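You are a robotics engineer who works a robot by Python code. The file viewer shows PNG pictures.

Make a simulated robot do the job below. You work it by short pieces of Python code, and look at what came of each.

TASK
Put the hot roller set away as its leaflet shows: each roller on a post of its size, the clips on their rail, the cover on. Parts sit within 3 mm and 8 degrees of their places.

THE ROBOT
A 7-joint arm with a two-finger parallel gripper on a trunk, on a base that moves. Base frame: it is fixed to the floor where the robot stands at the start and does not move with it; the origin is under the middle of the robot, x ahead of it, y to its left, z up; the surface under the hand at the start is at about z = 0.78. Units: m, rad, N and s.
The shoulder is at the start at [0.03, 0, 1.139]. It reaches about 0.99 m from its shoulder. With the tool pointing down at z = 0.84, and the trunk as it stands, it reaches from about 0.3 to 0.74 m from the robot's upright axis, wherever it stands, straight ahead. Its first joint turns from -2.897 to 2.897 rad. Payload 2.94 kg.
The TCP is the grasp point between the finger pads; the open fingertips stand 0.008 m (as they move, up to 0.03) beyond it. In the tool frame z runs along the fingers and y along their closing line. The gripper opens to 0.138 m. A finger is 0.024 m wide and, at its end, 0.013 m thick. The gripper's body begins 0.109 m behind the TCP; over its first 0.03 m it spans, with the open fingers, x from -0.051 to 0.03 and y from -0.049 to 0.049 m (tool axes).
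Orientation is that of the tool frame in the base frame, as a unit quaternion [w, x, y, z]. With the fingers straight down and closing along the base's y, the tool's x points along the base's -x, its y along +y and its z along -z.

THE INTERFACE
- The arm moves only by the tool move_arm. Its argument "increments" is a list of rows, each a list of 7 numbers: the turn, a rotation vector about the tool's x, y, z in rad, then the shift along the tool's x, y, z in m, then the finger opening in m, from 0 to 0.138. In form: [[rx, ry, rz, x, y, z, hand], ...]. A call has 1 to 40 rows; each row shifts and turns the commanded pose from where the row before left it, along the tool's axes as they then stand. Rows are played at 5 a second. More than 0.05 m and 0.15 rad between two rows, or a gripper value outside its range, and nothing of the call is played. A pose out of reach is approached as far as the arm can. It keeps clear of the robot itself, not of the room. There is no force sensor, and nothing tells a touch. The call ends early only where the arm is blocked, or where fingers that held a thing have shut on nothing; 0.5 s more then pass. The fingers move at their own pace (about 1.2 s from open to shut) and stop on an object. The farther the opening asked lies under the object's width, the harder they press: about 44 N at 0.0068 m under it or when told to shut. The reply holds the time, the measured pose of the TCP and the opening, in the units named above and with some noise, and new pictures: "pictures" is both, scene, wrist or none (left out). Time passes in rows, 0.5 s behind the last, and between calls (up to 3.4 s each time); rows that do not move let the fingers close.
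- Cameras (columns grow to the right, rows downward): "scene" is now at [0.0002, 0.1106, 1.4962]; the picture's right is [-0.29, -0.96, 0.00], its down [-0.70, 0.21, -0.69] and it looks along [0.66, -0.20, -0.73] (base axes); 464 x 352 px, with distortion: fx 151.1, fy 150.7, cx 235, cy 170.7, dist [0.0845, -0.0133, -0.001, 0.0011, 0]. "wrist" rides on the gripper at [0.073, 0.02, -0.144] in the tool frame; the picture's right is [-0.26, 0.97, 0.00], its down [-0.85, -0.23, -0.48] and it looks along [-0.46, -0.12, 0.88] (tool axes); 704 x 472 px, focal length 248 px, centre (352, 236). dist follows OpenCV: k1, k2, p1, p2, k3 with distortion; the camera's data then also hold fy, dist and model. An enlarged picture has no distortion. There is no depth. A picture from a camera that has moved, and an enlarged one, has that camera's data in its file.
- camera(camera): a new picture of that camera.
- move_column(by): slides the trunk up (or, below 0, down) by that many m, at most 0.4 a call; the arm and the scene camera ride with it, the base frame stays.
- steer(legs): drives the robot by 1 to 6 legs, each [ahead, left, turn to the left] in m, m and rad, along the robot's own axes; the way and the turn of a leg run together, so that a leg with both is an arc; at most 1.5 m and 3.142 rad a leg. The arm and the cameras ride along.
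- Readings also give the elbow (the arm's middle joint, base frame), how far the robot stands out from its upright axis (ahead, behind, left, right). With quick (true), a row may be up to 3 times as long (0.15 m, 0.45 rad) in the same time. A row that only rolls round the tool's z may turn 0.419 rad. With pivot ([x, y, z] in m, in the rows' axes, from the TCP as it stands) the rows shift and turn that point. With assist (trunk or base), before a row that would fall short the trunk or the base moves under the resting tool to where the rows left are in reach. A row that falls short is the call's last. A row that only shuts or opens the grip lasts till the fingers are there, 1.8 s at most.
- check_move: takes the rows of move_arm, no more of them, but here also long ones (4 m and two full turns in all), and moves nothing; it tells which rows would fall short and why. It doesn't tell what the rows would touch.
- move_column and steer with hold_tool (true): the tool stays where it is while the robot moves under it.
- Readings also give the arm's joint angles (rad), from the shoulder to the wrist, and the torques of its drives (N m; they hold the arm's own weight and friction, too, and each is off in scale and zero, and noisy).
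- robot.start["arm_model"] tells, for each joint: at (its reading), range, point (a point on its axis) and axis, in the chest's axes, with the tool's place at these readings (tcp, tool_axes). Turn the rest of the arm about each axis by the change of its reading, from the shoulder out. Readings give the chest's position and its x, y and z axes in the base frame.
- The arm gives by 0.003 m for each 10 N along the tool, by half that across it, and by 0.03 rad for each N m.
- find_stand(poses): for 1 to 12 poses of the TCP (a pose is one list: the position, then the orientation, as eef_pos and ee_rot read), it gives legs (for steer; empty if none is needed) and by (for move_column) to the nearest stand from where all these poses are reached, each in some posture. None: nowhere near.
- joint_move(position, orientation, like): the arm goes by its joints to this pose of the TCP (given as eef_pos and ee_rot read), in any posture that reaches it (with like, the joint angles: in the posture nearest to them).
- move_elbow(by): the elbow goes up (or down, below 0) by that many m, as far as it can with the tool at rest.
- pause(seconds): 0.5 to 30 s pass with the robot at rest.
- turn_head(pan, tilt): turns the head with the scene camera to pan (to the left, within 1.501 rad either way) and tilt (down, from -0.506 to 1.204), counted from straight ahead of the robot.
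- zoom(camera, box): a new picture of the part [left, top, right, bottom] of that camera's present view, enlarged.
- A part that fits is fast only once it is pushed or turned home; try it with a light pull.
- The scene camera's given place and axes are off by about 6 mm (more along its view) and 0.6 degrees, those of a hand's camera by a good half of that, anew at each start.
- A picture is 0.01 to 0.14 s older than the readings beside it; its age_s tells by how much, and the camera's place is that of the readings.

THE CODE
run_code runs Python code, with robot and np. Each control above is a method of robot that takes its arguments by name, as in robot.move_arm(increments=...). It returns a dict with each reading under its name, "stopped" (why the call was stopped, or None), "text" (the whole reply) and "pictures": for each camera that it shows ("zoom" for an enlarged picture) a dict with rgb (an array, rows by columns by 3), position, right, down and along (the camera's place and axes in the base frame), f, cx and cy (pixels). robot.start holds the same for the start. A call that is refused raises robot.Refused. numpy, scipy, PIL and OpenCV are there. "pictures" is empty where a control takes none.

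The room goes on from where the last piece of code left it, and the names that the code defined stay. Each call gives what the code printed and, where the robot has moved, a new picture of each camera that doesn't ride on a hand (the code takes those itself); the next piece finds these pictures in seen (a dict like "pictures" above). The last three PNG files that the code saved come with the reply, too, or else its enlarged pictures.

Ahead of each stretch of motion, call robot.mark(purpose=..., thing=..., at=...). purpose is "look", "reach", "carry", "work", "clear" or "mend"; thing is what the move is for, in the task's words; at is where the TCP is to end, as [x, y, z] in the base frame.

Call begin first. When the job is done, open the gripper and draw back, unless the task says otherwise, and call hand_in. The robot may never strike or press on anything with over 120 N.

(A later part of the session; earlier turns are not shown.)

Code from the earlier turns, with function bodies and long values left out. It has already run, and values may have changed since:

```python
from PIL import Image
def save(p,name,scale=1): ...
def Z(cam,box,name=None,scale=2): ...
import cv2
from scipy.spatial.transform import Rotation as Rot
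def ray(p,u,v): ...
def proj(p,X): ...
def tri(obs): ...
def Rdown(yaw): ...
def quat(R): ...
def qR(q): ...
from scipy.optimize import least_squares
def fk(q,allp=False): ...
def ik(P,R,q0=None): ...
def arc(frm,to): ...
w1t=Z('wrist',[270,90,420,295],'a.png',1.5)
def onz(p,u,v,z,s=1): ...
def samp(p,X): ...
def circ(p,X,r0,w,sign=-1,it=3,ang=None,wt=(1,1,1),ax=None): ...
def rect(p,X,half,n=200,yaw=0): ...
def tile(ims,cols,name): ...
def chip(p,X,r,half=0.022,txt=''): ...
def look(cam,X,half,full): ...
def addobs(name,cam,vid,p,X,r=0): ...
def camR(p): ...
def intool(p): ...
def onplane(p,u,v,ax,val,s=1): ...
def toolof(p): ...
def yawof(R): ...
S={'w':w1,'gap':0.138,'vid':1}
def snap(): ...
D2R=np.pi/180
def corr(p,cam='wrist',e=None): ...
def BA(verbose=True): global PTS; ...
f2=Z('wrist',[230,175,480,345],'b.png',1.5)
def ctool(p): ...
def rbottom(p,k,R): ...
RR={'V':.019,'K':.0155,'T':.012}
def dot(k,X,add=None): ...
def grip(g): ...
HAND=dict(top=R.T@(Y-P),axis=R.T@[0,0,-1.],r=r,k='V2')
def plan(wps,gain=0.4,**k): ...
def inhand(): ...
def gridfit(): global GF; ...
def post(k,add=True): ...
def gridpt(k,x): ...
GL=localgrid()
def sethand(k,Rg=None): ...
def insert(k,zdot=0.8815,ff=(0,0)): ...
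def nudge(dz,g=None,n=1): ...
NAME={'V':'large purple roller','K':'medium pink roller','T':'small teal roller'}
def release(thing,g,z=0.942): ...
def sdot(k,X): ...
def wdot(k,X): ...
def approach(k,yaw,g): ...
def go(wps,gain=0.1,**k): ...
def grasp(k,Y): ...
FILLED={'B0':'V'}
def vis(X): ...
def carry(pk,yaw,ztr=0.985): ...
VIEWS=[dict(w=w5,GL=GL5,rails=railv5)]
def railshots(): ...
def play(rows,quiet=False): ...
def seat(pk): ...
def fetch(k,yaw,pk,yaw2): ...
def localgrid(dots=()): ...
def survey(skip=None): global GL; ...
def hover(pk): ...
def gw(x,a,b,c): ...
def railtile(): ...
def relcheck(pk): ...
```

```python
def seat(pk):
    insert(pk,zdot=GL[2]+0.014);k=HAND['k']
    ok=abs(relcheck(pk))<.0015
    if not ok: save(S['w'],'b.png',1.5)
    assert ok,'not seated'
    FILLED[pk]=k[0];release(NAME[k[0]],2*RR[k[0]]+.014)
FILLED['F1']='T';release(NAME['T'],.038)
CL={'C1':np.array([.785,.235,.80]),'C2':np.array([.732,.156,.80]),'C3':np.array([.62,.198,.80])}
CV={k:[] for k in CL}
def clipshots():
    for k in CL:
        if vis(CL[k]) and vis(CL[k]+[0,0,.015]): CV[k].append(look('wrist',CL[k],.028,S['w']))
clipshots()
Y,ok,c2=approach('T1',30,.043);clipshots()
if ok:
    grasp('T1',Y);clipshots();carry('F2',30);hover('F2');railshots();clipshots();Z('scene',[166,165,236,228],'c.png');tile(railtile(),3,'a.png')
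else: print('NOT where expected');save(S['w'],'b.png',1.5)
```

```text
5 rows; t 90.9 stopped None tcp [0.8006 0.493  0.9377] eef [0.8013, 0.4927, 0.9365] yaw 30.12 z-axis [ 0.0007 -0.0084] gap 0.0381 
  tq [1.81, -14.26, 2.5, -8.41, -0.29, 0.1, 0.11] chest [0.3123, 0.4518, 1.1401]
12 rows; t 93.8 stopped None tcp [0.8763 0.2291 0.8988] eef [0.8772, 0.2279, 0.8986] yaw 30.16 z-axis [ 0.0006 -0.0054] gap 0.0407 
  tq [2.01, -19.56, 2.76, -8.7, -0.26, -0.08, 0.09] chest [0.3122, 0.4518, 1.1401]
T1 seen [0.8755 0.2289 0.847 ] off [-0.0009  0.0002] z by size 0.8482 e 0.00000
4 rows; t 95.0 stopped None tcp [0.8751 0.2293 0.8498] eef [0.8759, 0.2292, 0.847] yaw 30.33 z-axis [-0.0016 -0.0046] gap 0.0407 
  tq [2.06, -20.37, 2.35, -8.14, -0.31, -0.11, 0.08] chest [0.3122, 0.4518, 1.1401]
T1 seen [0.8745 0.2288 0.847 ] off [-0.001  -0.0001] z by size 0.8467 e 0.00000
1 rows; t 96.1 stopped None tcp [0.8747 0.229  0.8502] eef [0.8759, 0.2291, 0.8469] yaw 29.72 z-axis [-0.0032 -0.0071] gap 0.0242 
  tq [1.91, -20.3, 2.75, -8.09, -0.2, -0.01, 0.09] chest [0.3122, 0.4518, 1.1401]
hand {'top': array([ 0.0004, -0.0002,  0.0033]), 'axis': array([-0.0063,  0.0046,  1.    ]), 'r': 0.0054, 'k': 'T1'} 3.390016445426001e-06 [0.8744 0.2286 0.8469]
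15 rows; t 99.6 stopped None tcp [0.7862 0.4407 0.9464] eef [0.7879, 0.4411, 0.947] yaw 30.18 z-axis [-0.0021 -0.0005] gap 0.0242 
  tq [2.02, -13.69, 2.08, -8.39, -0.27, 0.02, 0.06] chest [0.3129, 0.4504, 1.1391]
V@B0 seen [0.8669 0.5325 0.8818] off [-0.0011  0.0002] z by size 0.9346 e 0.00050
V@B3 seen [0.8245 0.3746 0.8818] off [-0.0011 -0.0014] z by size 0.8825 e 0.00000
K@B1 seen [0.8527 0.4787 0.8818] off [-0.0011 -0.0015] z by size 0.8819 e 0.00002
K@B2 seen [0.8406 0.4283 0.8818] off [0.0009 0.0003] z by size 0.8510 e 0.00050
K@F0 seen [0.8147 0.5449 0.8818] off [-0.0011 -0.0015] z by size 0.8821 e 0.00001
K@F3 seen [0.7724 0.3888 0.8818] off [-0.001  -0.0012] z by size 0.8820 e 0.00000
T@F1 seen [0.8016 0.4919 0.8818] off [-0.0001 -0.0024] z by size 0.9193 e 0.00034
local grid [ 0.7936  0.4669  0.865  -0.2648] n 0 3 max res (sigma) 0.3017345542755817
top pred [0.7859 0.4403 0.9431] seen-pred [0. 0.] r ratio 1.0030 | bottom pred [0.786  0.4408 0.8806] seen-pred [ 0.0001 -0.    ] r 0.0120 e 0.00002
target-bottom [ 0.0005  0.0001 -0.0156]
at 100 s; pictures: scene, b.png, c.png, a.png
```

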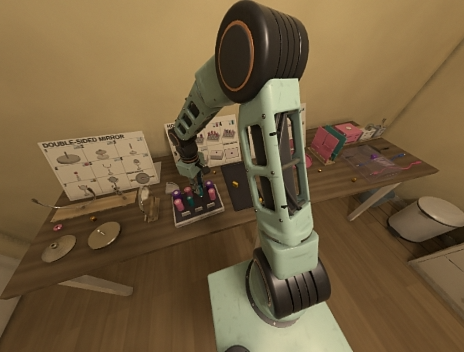

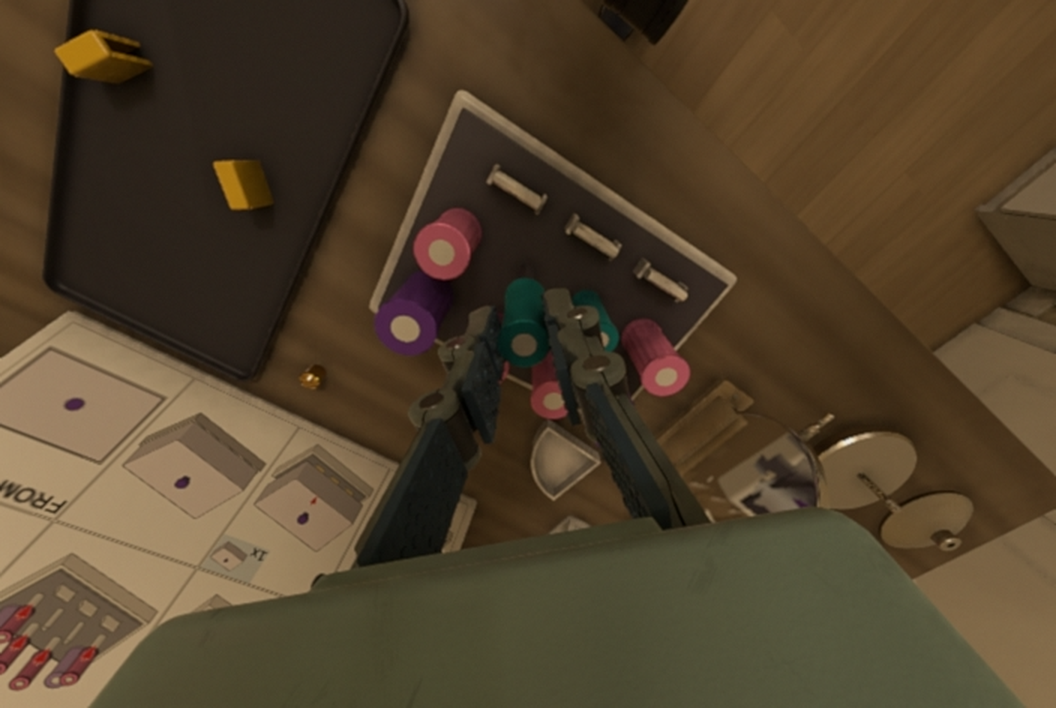

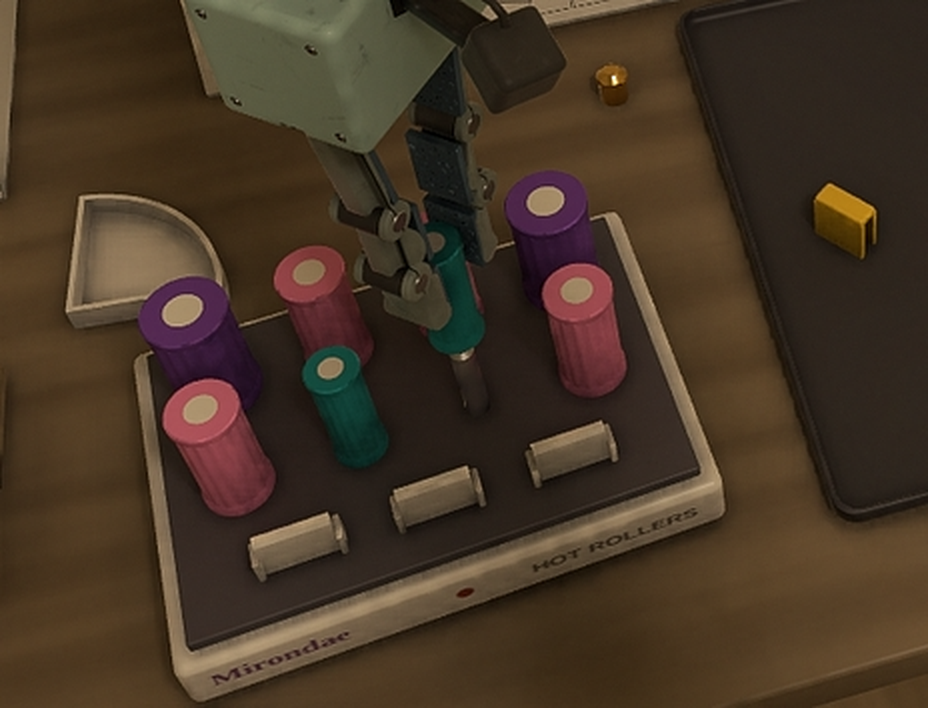

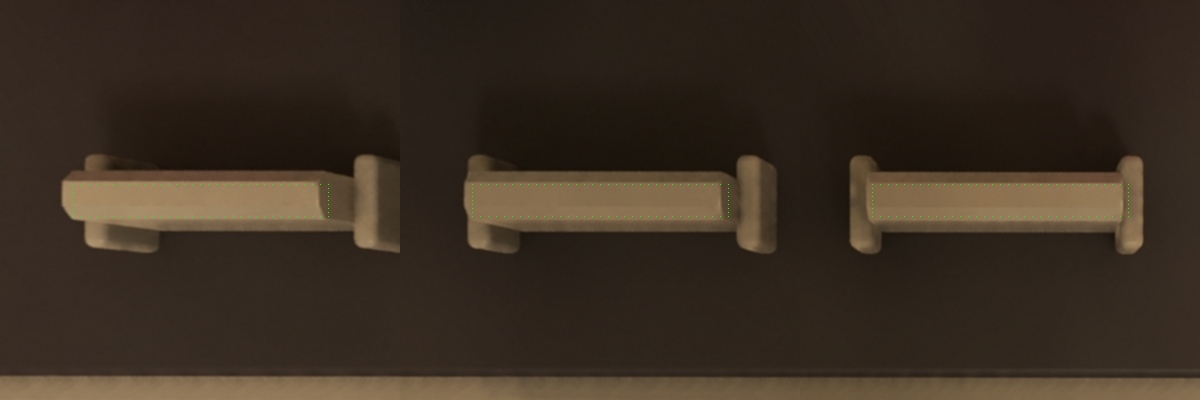

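```python
GL[:3]=gw(GL,0,.0007,.0007)
seat('F2');survey();clipshots();railshots()
print({k:len(v) for k,v in CV.items()})
tile([cv2.resize(p['rgb'],(528,354)) for k in CV for p in CV[k]],3,'a.png');save(S['w'],'b.png',1.5);Z('scene',[166,165,236,228],'c.png');
```

```text
shift [0.0007 0.0009]
7 rows; t 101.1 stopped None tcp [0.7875 0.4417 0.8861] eef [0.7873, 0.4416, 0.8857] yaw 30.32 z-axis [-0.0004 -0.0002] gap 0.0242 
  tq [2.05, -11.66, 2.17, -6.13, -0.27, -0.51, 0.13] chest [0.311, 0.4507, 1.1402]
aim [0.7869 0.4416] 0.8830319532856362
T1 seen [0.7874 0.4415 0.8827] off [0.0001 0.0001] z by size 0.8830 e 0.00001
V@B3 seen [0.8246 0.3752 0.883 ] off [-0.0001 -0.0001] z by size 0.8826 e 0.00001
K@B1 seen [0.8526 0.479  0.883 ] off [-0.0004 -0.0005] z by size 0.8827 e 0.00000
K@B2 seen [0.8368 0.4265 0.883 ] off [-0.002  -0.0009] z by size 0.9214 e 0.00055
K@F0 seen [0.8146 0.5449 0.883 ] off [-0.0003 -0.0009] z by size 0.8827 e 0.00000
K@F3 seen [0.7728 0.3893 0.883 ] off [ 0.0002 -0.0001] z by size 0.8822 e 0.00000
T@F1 seen [0.7998 0.4941 0.883 ] off [-0.001   0.0005] z by size 0.8324 e 0.00028
height over neighbours 0.0003200326590002689
5 rows; t 103.0 stopped None tcp [0.7884 0.4421 0.9399] eef [0.7881, 0.4421, 0.9388] yaw 30.26 z-axis [ 0.0008 -0.0018] gap 0.0379 
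  tq [3.23, -13.66, 1.79, -8.37, -0.17, 0.09, 0.01] chest [0.3131, 0.451, 1.1381]
V@B0 seen [0.8685 0.5318 0.8818] off [0.0014 0.0002] z by size 0.8775 e 0.00015
V@B3 seen [0.8258 0.3744 0.8818] off [ 0.0012 -0.0008] z by size 0.8832 e 0.00001
K@B1 seen [0.8541 0.479  0.8818] off [ 0.0011 -0.0005] z by size 0.8829 e 0.00001
K@B2 seen [0.8402 0.4273 0.8818] off [ 0.0014 -0.0001] z by size 0.8909 e 0.00044
K@F0 seen [0.8159 0.5454 0.8818] off [ 0.0009 -0.0004] z by size 0.8829 e 0.00001
K@F3 seen [0.7736 0.3887 0.8818] off [ 0.001  -0.0007] z by size 0.8825 e 0.00000
T@F1 seen [0.8007 0.4931 0.8818] off [-0.0002 -0.0005] z by size 0.9295 e 0.00055
T@F2 seen [0.7882 0.4412 0.8818] off [ 0.0015 -0.0004] z by size 0.8835 e 0.00000
local grid [ 0.7947  0.467   0.8654 -0.2644] n 0 5 max res (sigma) 0.9844561862837677
{'C1': 5, 'C2': 2, 'C3': 0}
at 103 s; pictures: scene, a.png, b.png, c.png
```

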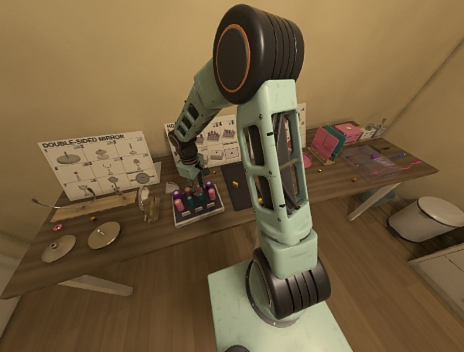

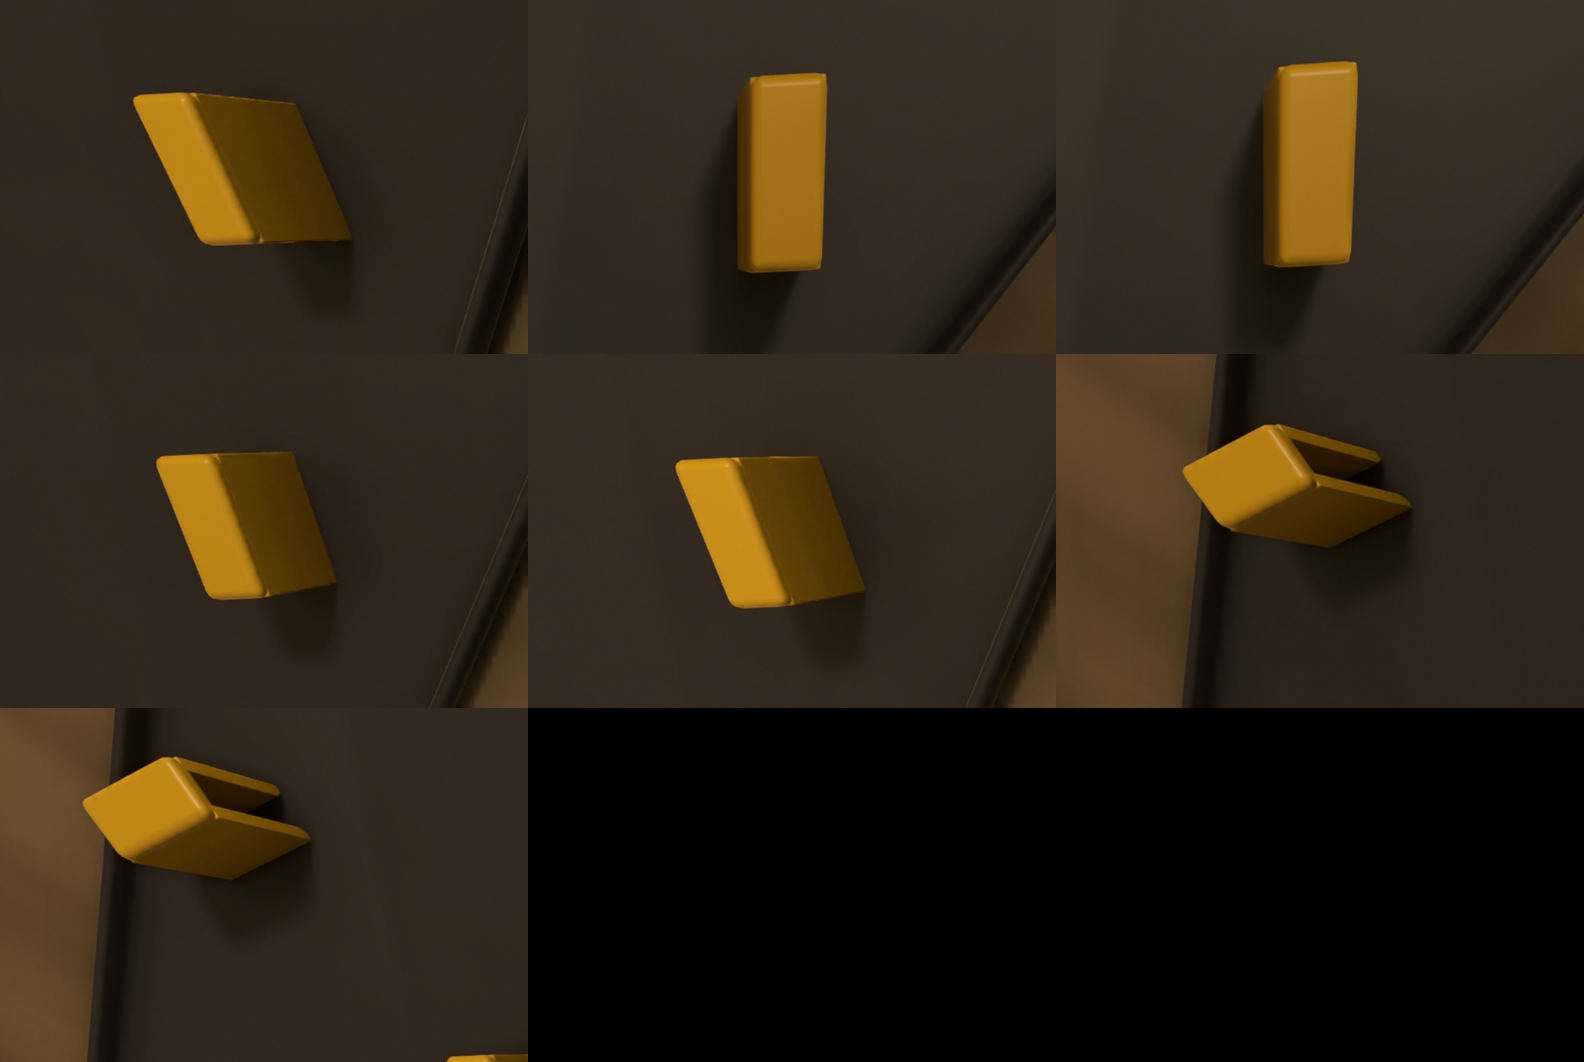

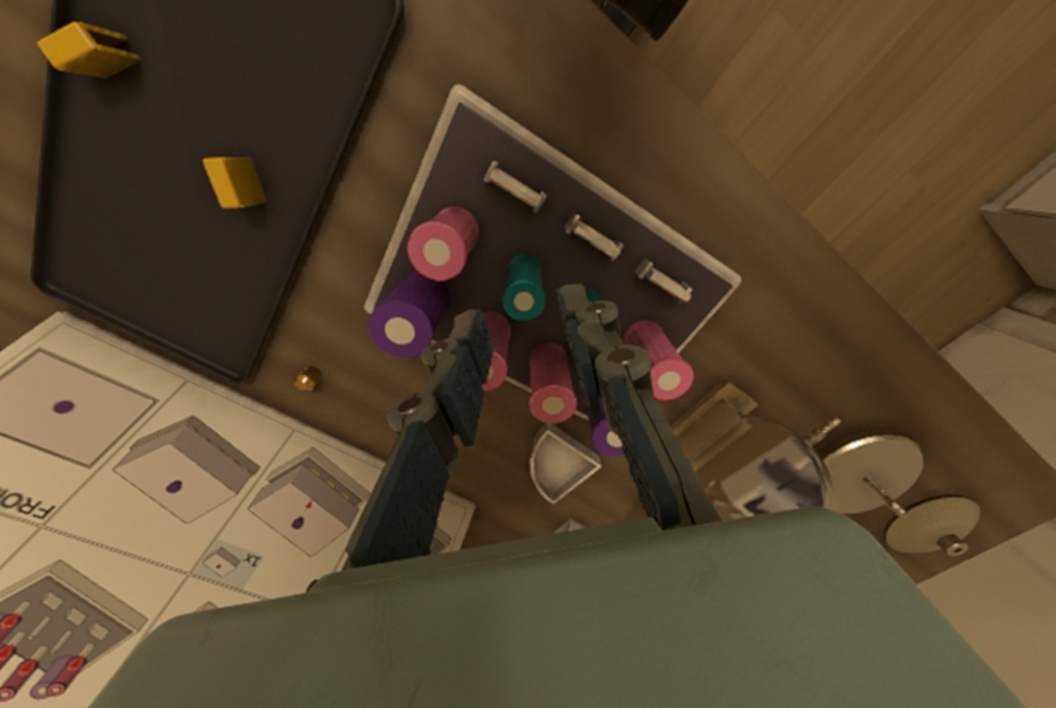

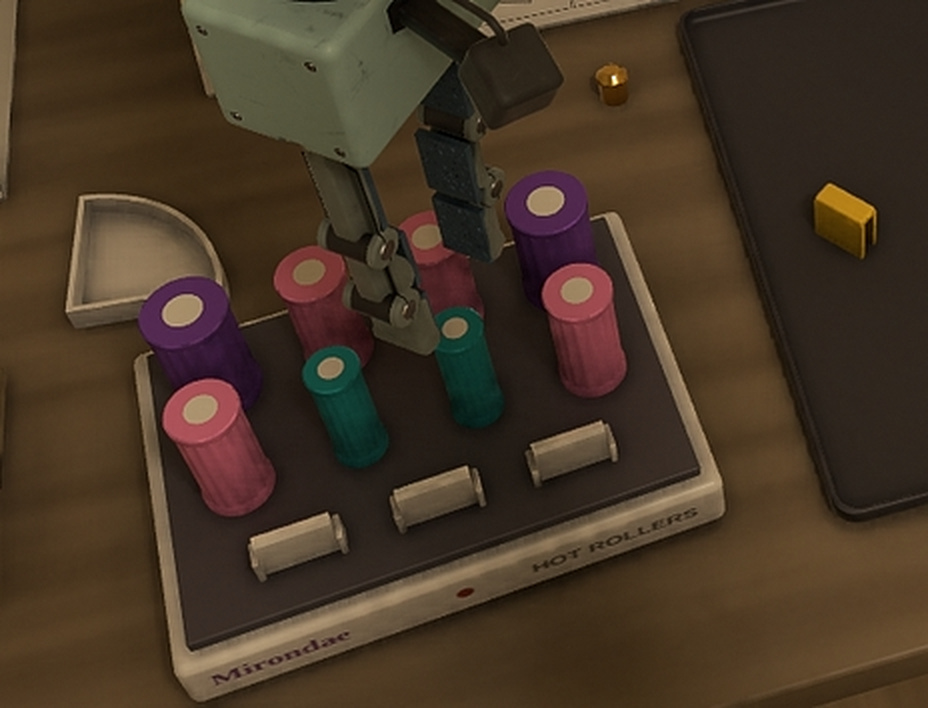

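```python
from scipy import ndimage as ndi
def ymask(p,X):
    im=cv2.GaussianBlur(p['rgb'],(0,0),.8).astype(float);r,g,b=im[...,0],im[...,1],im[...,2]
    m=(b<.33*r)&(g>.55*r)&(g<.85*r)&(r>38)
    m=ndi.binary_opening(m,iterations=2);l,n=ndi.label(m);uv=proj(p,X)
    best=None
    for i in range(1,n+1):
        v,u=np.nonzero(l==i)
        if len(u)<150:continue
        d=np.hypot(u.mean()-uv[0],v.mean()-uv[1])
        if best is None or d<best[0]:best=(d,np.c_[u,v])
    return cv2.convexHull(best[1].astype(np.int32))[:,0]+.5
ANG=np.linspace(0,2*np.pi,180,endpoint=False);DIRS=np.c_[np.cos(ANG),np.sin(ANG)]
def clippts(dim,rr=.001):
    L,W,H=dim;pts=[]
    for a in(-1,1):
        for b in(-1,1):
            pts+=[[a*L/2,b*W/2,-H],[a*L/2,b*W/2,-1.5*rr],[a*(L/2-rr*.4),b*(W/2-rr*.4),-.4*rr],[a*(L/2-1.3*rr),b*(W/2-1.3*rr),0]]
    return np.array(pts)
def hullres(pc,h,W):
    uv=proj(pc,W);return ((uv@DIRS.T).max(0)-(h@DIRS.T).max(0))*((W[0]-pc['position'])@pc['along'])/pc['f']
def Rz(a): return Rot.from_euler('z',a).as_matrix()
obs=[(k,corr(p),ymask(corr(p),CL[k])) for k in CV for p in CV[k]]+[(k,corr(w1t),ymask(corr(w1t),CL[k])) for k in CL]+[(k,corr(f2),ymask(corr(f2),CL[k])) for k in('C1','C2')]
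ks=list(CL);x0=np.r_[.03,.013,.028,.812,np.array([[*CL[k][:2],a*D2R] for k,a in zip(ks,(17,125,100))]).ravel(),np.zeros(3*len(obs))]
def f(x):
    out=[]
    for i,(k,pc,h) in enumerate(obs):
        c=x[4+3*ks.index(k):][:3];out.append(hullres(pc,h,clippts(x[:3])@Rz(c[2]).T+[c[0],c[1],x[3]]+x[13+3*i:16+3*i])/.0005)
    return np.r_[np.concatenate(out),x[13:]/.0008]
s=least_squares(f,x0,x_scale=1e-3,loss='soft_l1');print(s.x[:4],s.x[4:13].reshape(3,3),np.degrees(s.x[6:13:3]));print(s.x[13:].reshape(-1,3));print([round(float(np.abs(s.fun[180*i:180*i+180]).max()*.5),2) for i in range(len(obs))])
CD=s.x[:3];CZ=s.x[3];CP={k:s.x[4+3*i:7+3*i] for i,k in enumerate(ks)}
def clipchip(pc,W):
    m=pc['rgb'].copy();cv2.polylines(m,[(cv2.convexHull((proj(pc,W)*16-8).astype(np.int32)))],True,(0,255,0),1,cv2.LINE_AA,4);return m
tile([cv2.resize(clipchip(pc,clippts(CD)@Rz(CP[k][2]).T+[*CP[k][:2],CZ]+s.x[13+3*i:16+3*i]),(352,236)) for i,(k,pc,h) in enumerate(obs)],4,'a.png')
save(VIEWS[-1]['rails'][0],'b.png',1.3)
```

```text
[0.0297 0.0132 0.0286 0.8146] [[0.7847 0.2335 0.3105]
 [0.7321 0.1561 2.1537]
 [0.619  0.2004 1.5125]] [ 17.7911 123.3979  86.6579]
[[ 0.0003  0.0002 -0.0002]
 [ 0.0007  0.0002 -0.0016]
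 [-0.0004 -0.0002 -0.0017]
 [-0.0001 -0.0004 -0.0013]
 [ 0.0011 -0.0002 -0.0003]
 [-0.0009  0.0004 -0.0003]
 [ 0.0004  0.0004  0.0004]
 [-0.0024  0.0011  0.0088]
 [ 0.0005 -0.0007  0.0007]
 [-0.     -0.     -0.0002]
 [-0.0003 -0.0004  0.0016]
 [-0.0002 -0.0002  0.0011]]
[0.67, 0.45, 0.58, 0.59, 0.58, 0.84, 0.82, 1.21, 2.07, 1.63, 0.7, 0.73]
at 103 s; pictures: a.png, b.png
```

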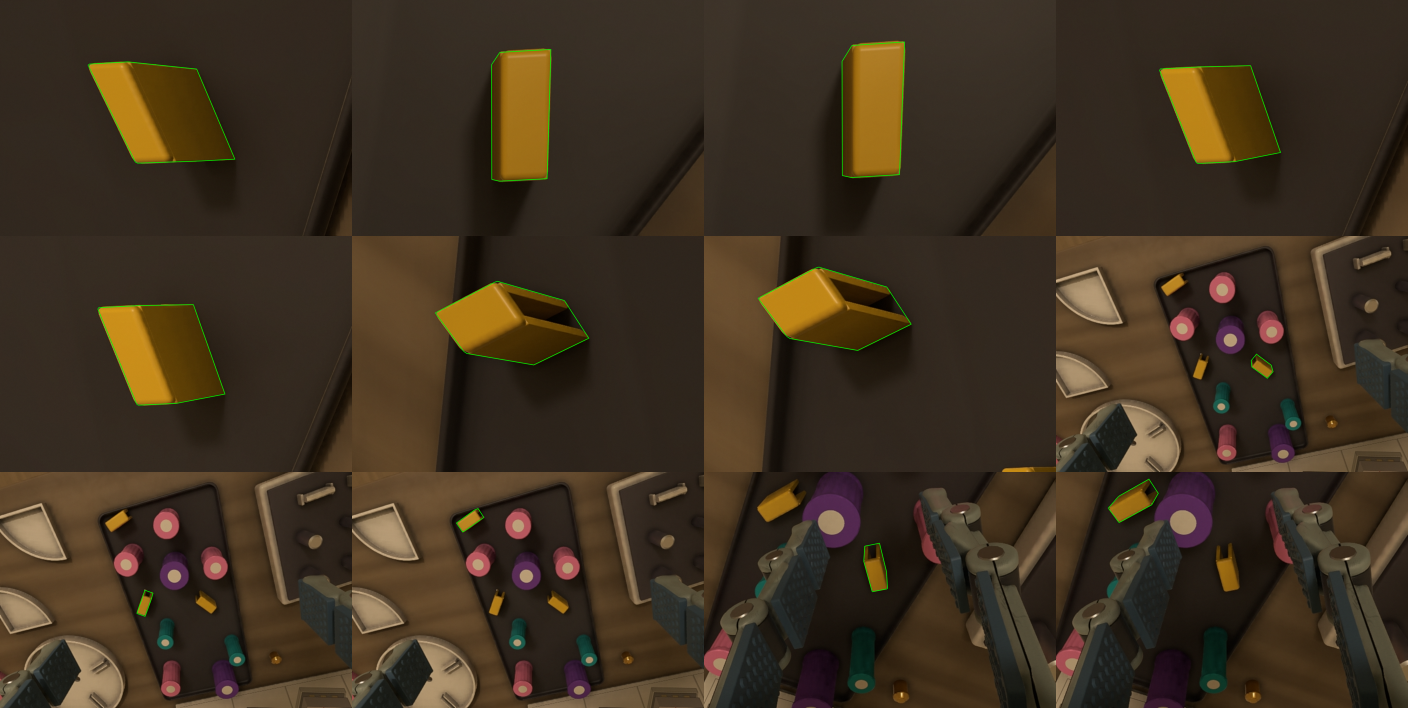

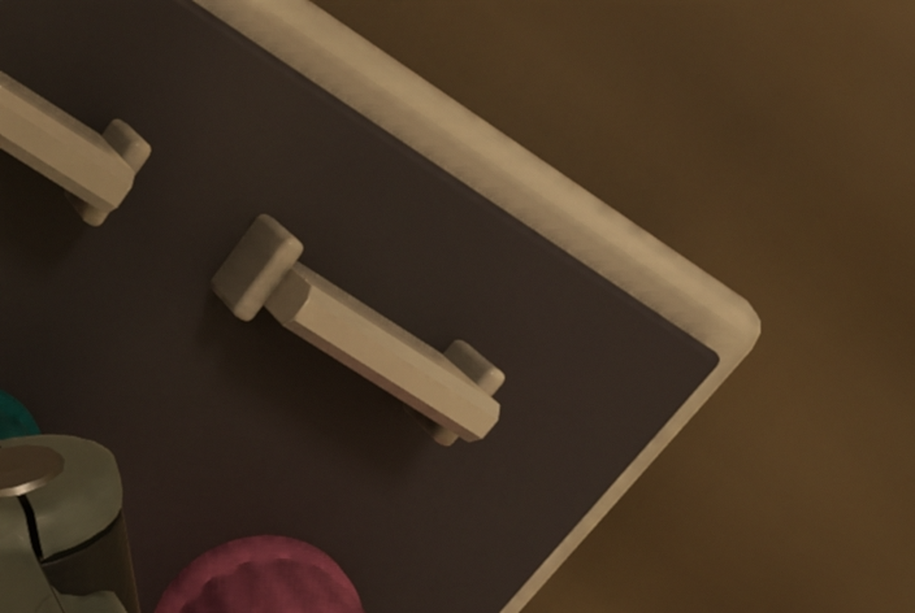

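```python
CD=np.array([.0299,.0132,.0288]);CZ=.8135;ZC=.8325
def clipfit(k):
    X=np.r_[CP[k][:2],CZ-.012];pc=corr(look('wrist',X,.03,S['w']));h=ymask(pc,X)
    def W(x):return clippts(CD)@Rz(x[3]).T+x[:3]
    s=least_squares(lambda x:np.r_[hullres(pc,h,W(x))/.0002,(x[2]-CZ)/.0001],np.r_[CP[k][:2],CZ,CP[k][2]],x_scale=1e-3,loss='soft_l1')
    e=np.abs(s.fun[:-1])*.2;print(k,s.x[:3],np.degrees(s.x[3]),'off',s.x[:2]-CP[k][:2],'res mm med/max %.2f %.2f'%(np.median(e),e.max()))
    return s.x,e,clipchip(pc,W(s.x))
def capproach(k,sh):
    a=CP[k][2];X=CP[k][:2]+sh*np.array([np.cos(a),np.sin(a)])
    robot.mark(purpose='reach',thing='clip',at=[float(X[0]),float(X[1]),ZC])
    go([([*X,0.935],a,.032),([*X,0.868],None,None)],blend=.05)
    x,e,c=clipfit(k);Image.fromarray(c).save('a.png');save(S['w'],'b.png',1.5);return x,(np.linalg.norm(x[:2]-CP[k][:2])<.004 and np.median(e)<.25)
xc,ok=capproach('C1',-.006);print(ok)
```

```text
11 rows; t 105.6 stopped None tcp [0.778  0.2326 0.8677] eef [0.7784, 0.2322, 0.8683] yaw 17.66 z-axis [-0.0009 -0.0032] gap 0.0335 
  tq [1.83, -17.32, 2.05, -7.12, -0.23, -0.07, 0.13] chest [0.3131, 0.4509, 1.1382]
C1 [0.7848 0.2337 0.8134] 18.014499994074303 off [0.0001 0.0002] res mm med/max 0.12 0.56
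True
at 106 s; pictures: scene, a.png, b.png
```

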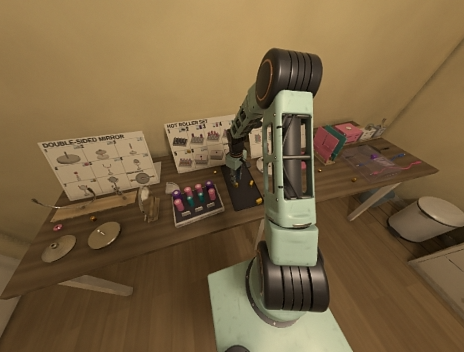

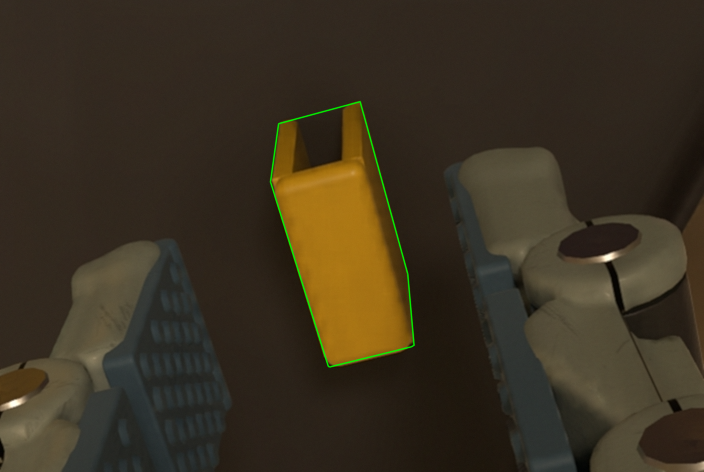

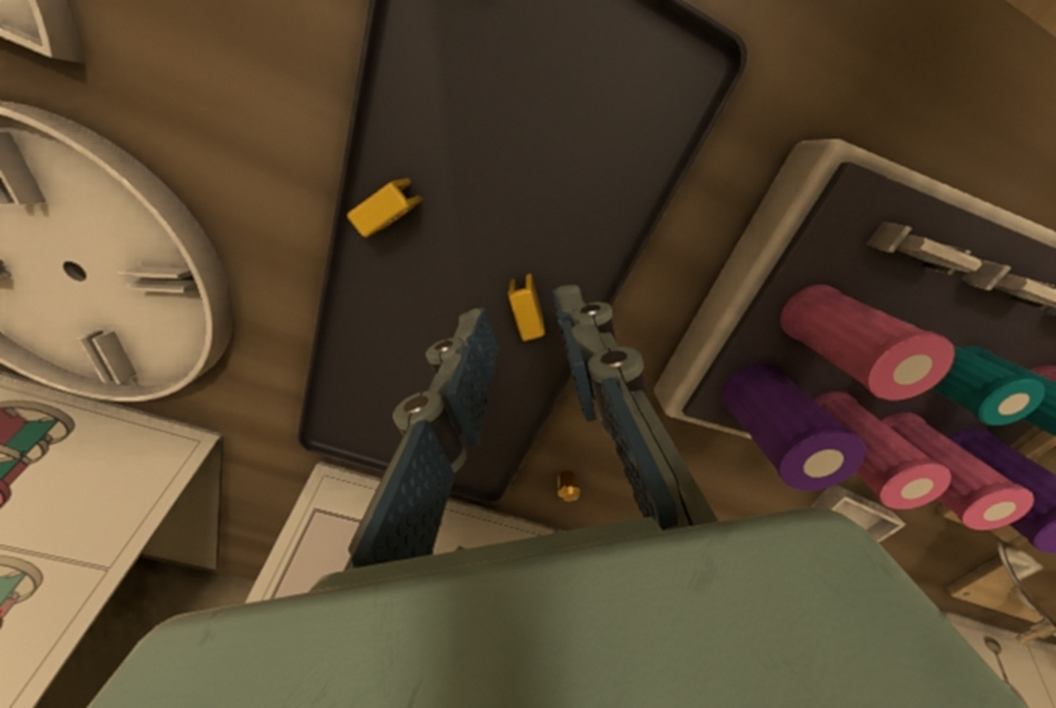

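```python
def cgrasp(k,x,sh):
    P,R=toolof(S['w']);a=x[3];X=x[:2]+sh*np.array([np.cos(a),np.sin(a)]);CP[k]=np.r_[x[:2],a]
    go([([*X,P[2]-.012],a,None,.02),([*X,ZC],None,None,.02)],blend=.006,gain=0)
    x,e,c=clipfit(k);P,R=toolof(S['w']);t=R.T@(x[:3]-P);print('in tool before closing',t)
    assert abs(t[1])<.003 and np.median(e)<.3
    HAND.clear();HAND.update(k=k,top=np.array([t[0],-.0002,t[2]]),pitch=(R.T@[0,0,-1.])[0])
    r=grip(.0075);assert abs(r['finger_gap']-.0132)<.0035
    return c
x2,e,c=clipfit('C2');CP['C2']=x2[[0,1,3]]
c=cgrasp('C1',xc,-.006);Image.fromarray(c).save('a.png')
def clipW(P,R,top,pitch,yaw=0):
    Rc=R@Rot.from_rotvec([0,pitch,yaw]).as_matrix()@np.diag([-1.,1,-1]);return clippts(CD)@Rc.T+P+R@top,Rc
P,R=toolof(S['w']);pc=corr(look('wrist',P+R@(HAND['top']+[0,0,.012]),.024,S['w']))
Image.fromarray(cv2.resize(clipchip(pc,clipW(P,R,HAND['top'],HAND['pitch'])[0]),None,fx=1.5,fy=1.5)).save('b.png')
```

```text
C2 [0.7315 0.1558 0.8127] 123.72672428305012 off [-0.0006 -0.0003] res mm med/max 0.12 0.68
4 rows; t 106.8 stopped None tcp [0.7794 0.2295 0.8331] eef [0.7809, 0.2318, 0.8329] yaw 18.18 z-axis [ 0.0005 -0.0042] gap 0.0335 
  tq [1.73, -17.41, 2.07, -6.84, -0.23, -0.08, 0.11] chest [0.313, 0.451, 1.1382]
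C1 [0.7843 0.2321 0.8131] 17.76045869988179 off [-0.0004 -0.0016] res mm med/max 0.09 0.56
in tool before closing [-0.0055  0.001   0.02  ]
1 rows; t 108.0 stopped None tcp [0.7794 0.2296 0.8331] eef [0.7809, 0.2318, 0.8329] yaw 18.19 z-axis [ 0.0005 -0.0044] gap 0.0134 
  tq [2.47, -16.99, 2.04, -7.53, -0.21, 0.02, 0.08] chest [0.313, 0.451, 1.1382]
at 108 s; pictures: scene, a.png, b.png
```

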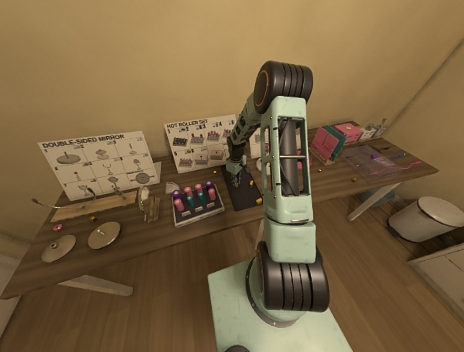

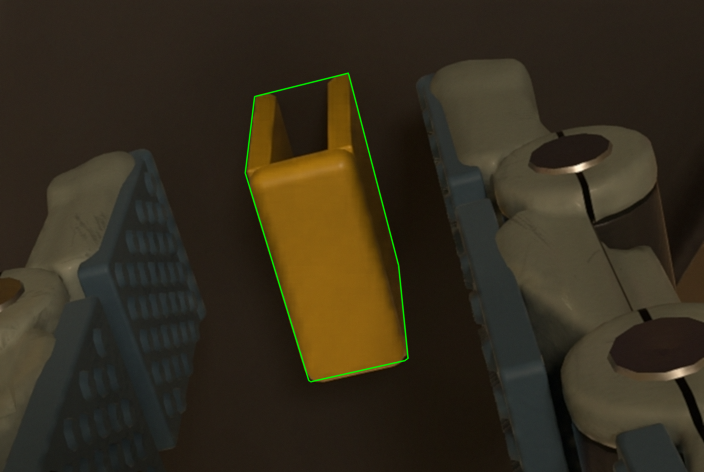

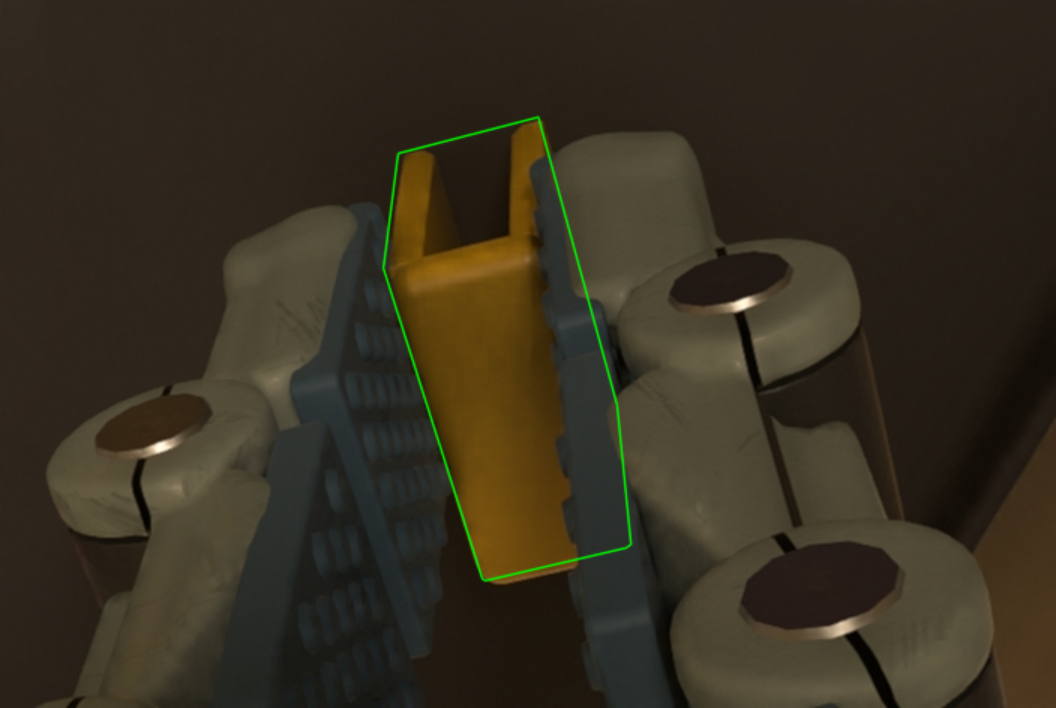

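```python
RY=(.06,0,-.06)
def railtop(j,x=None): return gw(GL if x is None else x,-.0455,RY[j],-.023)
def cinhand(show='c.png'):
    P,R=toolof(S['w']);X=P+R@(HAND['top']+[0,0,.012]);pc=corr(look('wrist',X,.026,S['w']));h=ymask(pc,X)
    sel=(ANG>np.radians(95))&(ANG<np.radians(290))
    def W(x):return clipW(P,R,np.r_[x[:2],HAND['top'][2]],HAND['pitch'])[0]
    s=least_squares(lambda x:(hullres(pc,h,W(x))[sel]-.0001)/.0002,HAND['top'][:2],x_scale=1e-3,loss='soft_l1')
    print('in hand',s.x,'change',s.x-HAND['top'][:2],'res mm med/max %.2f %.2f'%(np.median(np.abs(s.fun))*.2,np.abs(s.fun).max()*.2));HAND['top'][:2]=s.x
    Image.fromarray(cv2.resize(clipchip(pc,W(s.x)),None,fx=1.4,fy=1.4)).save(show)
    top=P+R@HAND['top'];Rc=clipW(P,R,HAND['top'],HAND['pitch'])[1];return top,top+Rc@[0,0,-CD[2]]
def ccarry(j):
    P,R=toolof(S['w']);a=GL[3]+np.pi/2;T=railtop(j)-Rdown(a)@(HAND['top']+[0,0,CD[2]])+[0,0,.009]
    robot.mark(purpose='carry',thing='clip',at=[float(T[0]),float(T[1]),float(T[2]-.033)])
    go([([P[0],P[1],.955],None,None),([T[0],T[1],.955],a,None),(T,None,None,.02)],blend=[.06,.03])
def chover(j):
    survey();railshots();top,bot=cinhand();P,R=toolof(S['w'])
    d=railtop(j)-bot;print('rail - clip bottom',d,'grid axes',Rz(GL[3]).T@d,'yaw err',np.degrees(GL[3]+np.pi/2-yawof(R)),'lean',(top-bot)[:2])
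    tile(railtile(),3,'a.png');save(S['w'],'b.png',1.5)
cinhand();GL=np.array([.7945,.4677,.8654,-.2647]);ccarry(0);chover(0)
```

```text
in hand [-0.0058 -0.0001] change [-0.0003  0.0001] res mm med/max 0.14 0.54
18 rows; t 112.0 stopped None tcp [0.7652 0.5343 0.8985] eef [0.7651, 0.5345, 0.8985] yaw 74.75 z-axis [-0.0004  0.0012] gap 0.0134 
  tq [2.68, -14.57, 3.23, -7.08, -0.19, -0.14, 0.03] chest [0.313, 0.451, 1.1382]
V@B0 seen [0.8682 0.5324 0.8818] off [0.0003 0.0007] z by size 0.8821 e 0.00000
V@B3 seen [0.826  0.3756 0.8818] off [0.0005 0.0002] z by size 0.8821 e 0.00000
K@B1 seen [0.854  0.4797 0.8818] off [0.0004 0.    ] z by size 0.8817 e 0.00000
K@B2 seen [0.8402 0.4286 0.8818] off [0.0007 0.0011] z by size 0.8817 e 0.00000
K@F0 seen [0.8161 0.5457 0.8818] off [ 0.0004 -0.0002] z by size 0.8810 e 0.00029
T@F1 seen [0.802  0.4937 0.8818] off [ 0.0004 -0.0001] z by size 0.8824 e 0.00000
T@F2 seen [0.7885 0.4421 0.8818] off [0.001  0.0004] z by size 0.8822 e 0.00000
local grid [ 0.7951  0.468   0.865  -0.2636] n 0 6 max res (sigma) 1.350596780222788
in hand [-0.0057  0.0001] change [0.0001 0.0002] res mm med/max 0.06 0.37
rail - clip bottom [ 0.0001 -0.0021 -0.0077] grid axes [ 0.0007 -0.002  -0.0077] yaw err 0.14349793426152846 lean [ 0.     -0.0001]
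at 112 s; pictures: scene, c.png, a.png, b.png
```

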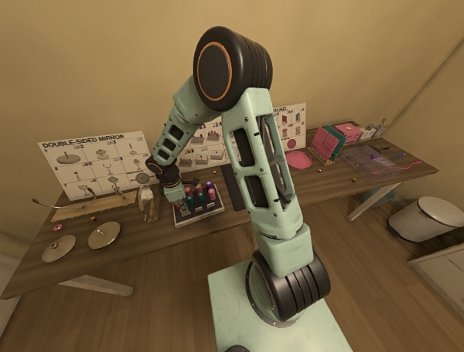

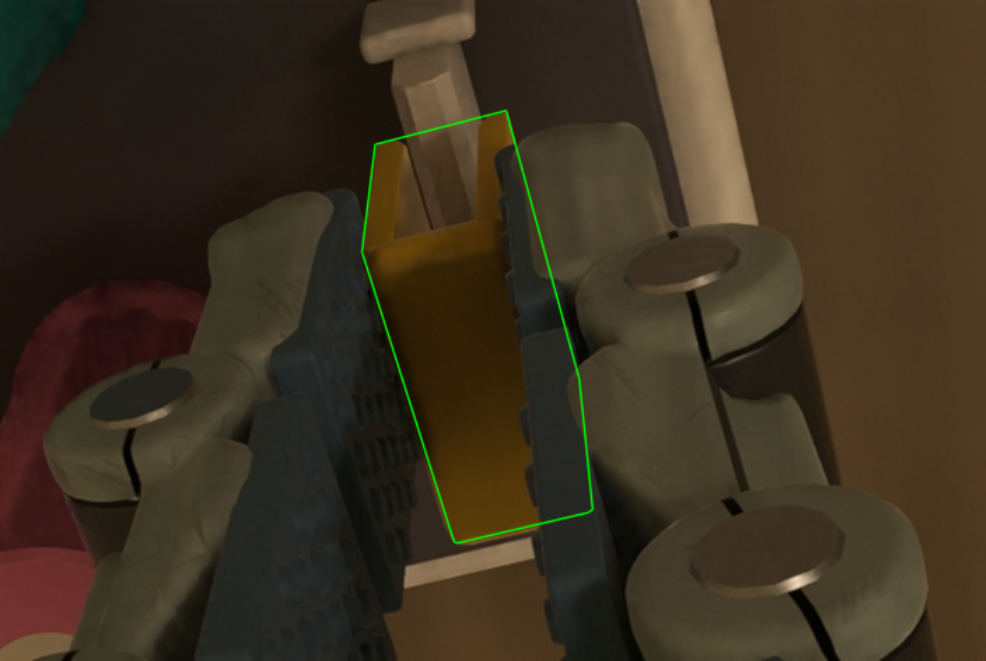

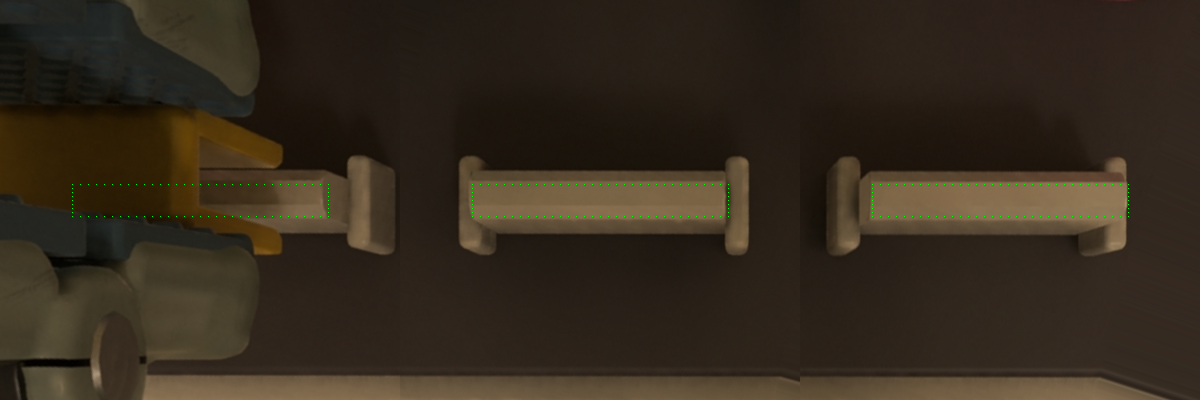

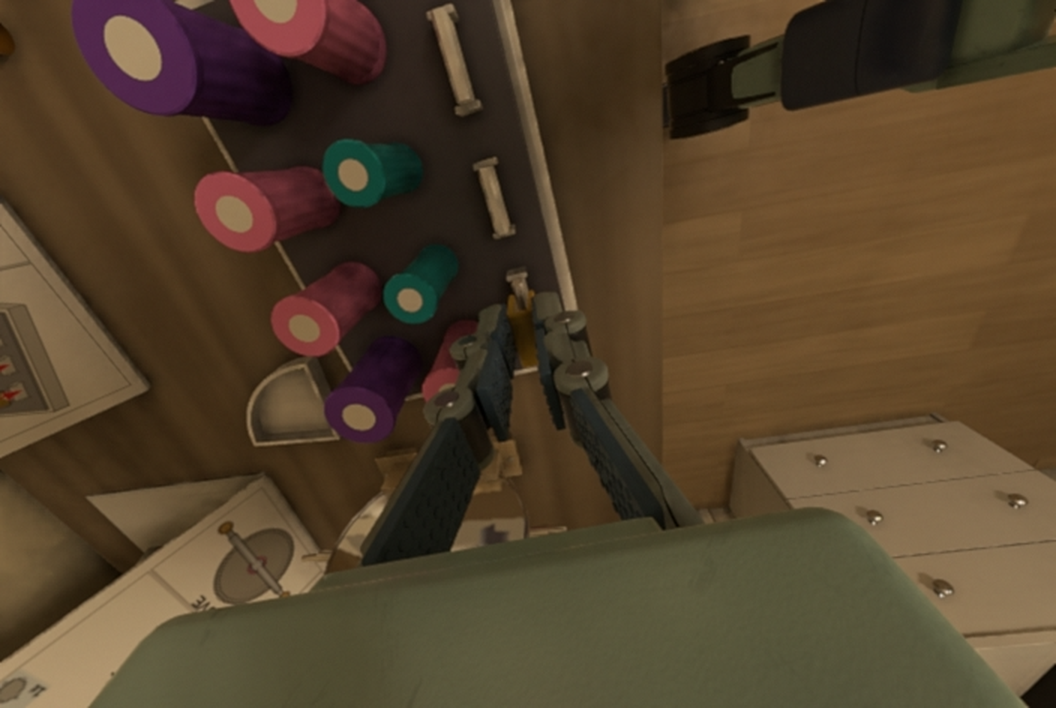

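```python
def cdown(dg,dz):
    P,R=toolof(S['w']);xy=(P+Rz(GL[3])@[dg[0],dg[1],0])[:2]
    r=go([([*xy,P[2]-min(.005,dz*.25)],None,None,.008),([*xy,P[2]-dz],None,None,.009)],blend=.002,acc=.005,gain=0);print('aim',xy,P[2]-dz)
cdown((.0006,-.0016),.015);chover(0)
```

```text
4 rows; t 113.2 stopped None tcp [0.7655 0.5315 0.8852] eef [0.7674, 0.5329, 0.8845] yaw 74.76 z-axis [-0.0005  0.0011] gap 0.0134 
  tq [2.52, -13.66, 3.43, -7.13, -0.28, -0.01, 0.07] chest [0.3131, 0.451, 1.1384]
aim [0.7654 0.5326] 0.8834618244526121
V@B0 seen [0.8692 0.5322 0.8818] off [0.0009 0.    ] z by size 0.8833 e 0.00001
V@B3 seen [0.8267 0.374  0.8818] off [ 0.0006 -0.0018] z by size 0.8834 e 0.00000
K@B1 seen [0.855  0.479  0.8818] off [ 0.0007 -0.0011] z by size 0.8828 e 0.00001
K@B2 seen [0.8411 0.4274 0.8818] off [ 0.0009 -0.0004] z by size 0.8830 e 0.00001
K@F0 seen [0.8166 0.5456 0.8818] off [ 0.0004 -0.0006] z by size 0.8458 e 0.00055
T@F1 seen [0.8025 0.4931 0.8818] off [ 0.0004 -0.001 ] z by size 0.8833 e 0.00000
T@F2 seen [0.7889 0.441  0.8818] off [ 0.0008 -0.0009] z by size 0.8835 e 0.00000
local grid [ 0.7952  0.4672  0.8658 -0.2635] n 0 6 max res (sigma) 1.1564190169288233
in hand [-0.0058  0.0001] change [-0.  0.] res mm med/max 0.09 0.43
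rail - clip bottom [ 0.     -0.0002  0.0064] grid axes [ 0.0001 -0.0002  0.0064] yaw err 0.13566253280853144 lean [ 0.     -0.0001]
at 113 s; pictures: scene, c.png, a.png, b.png
```

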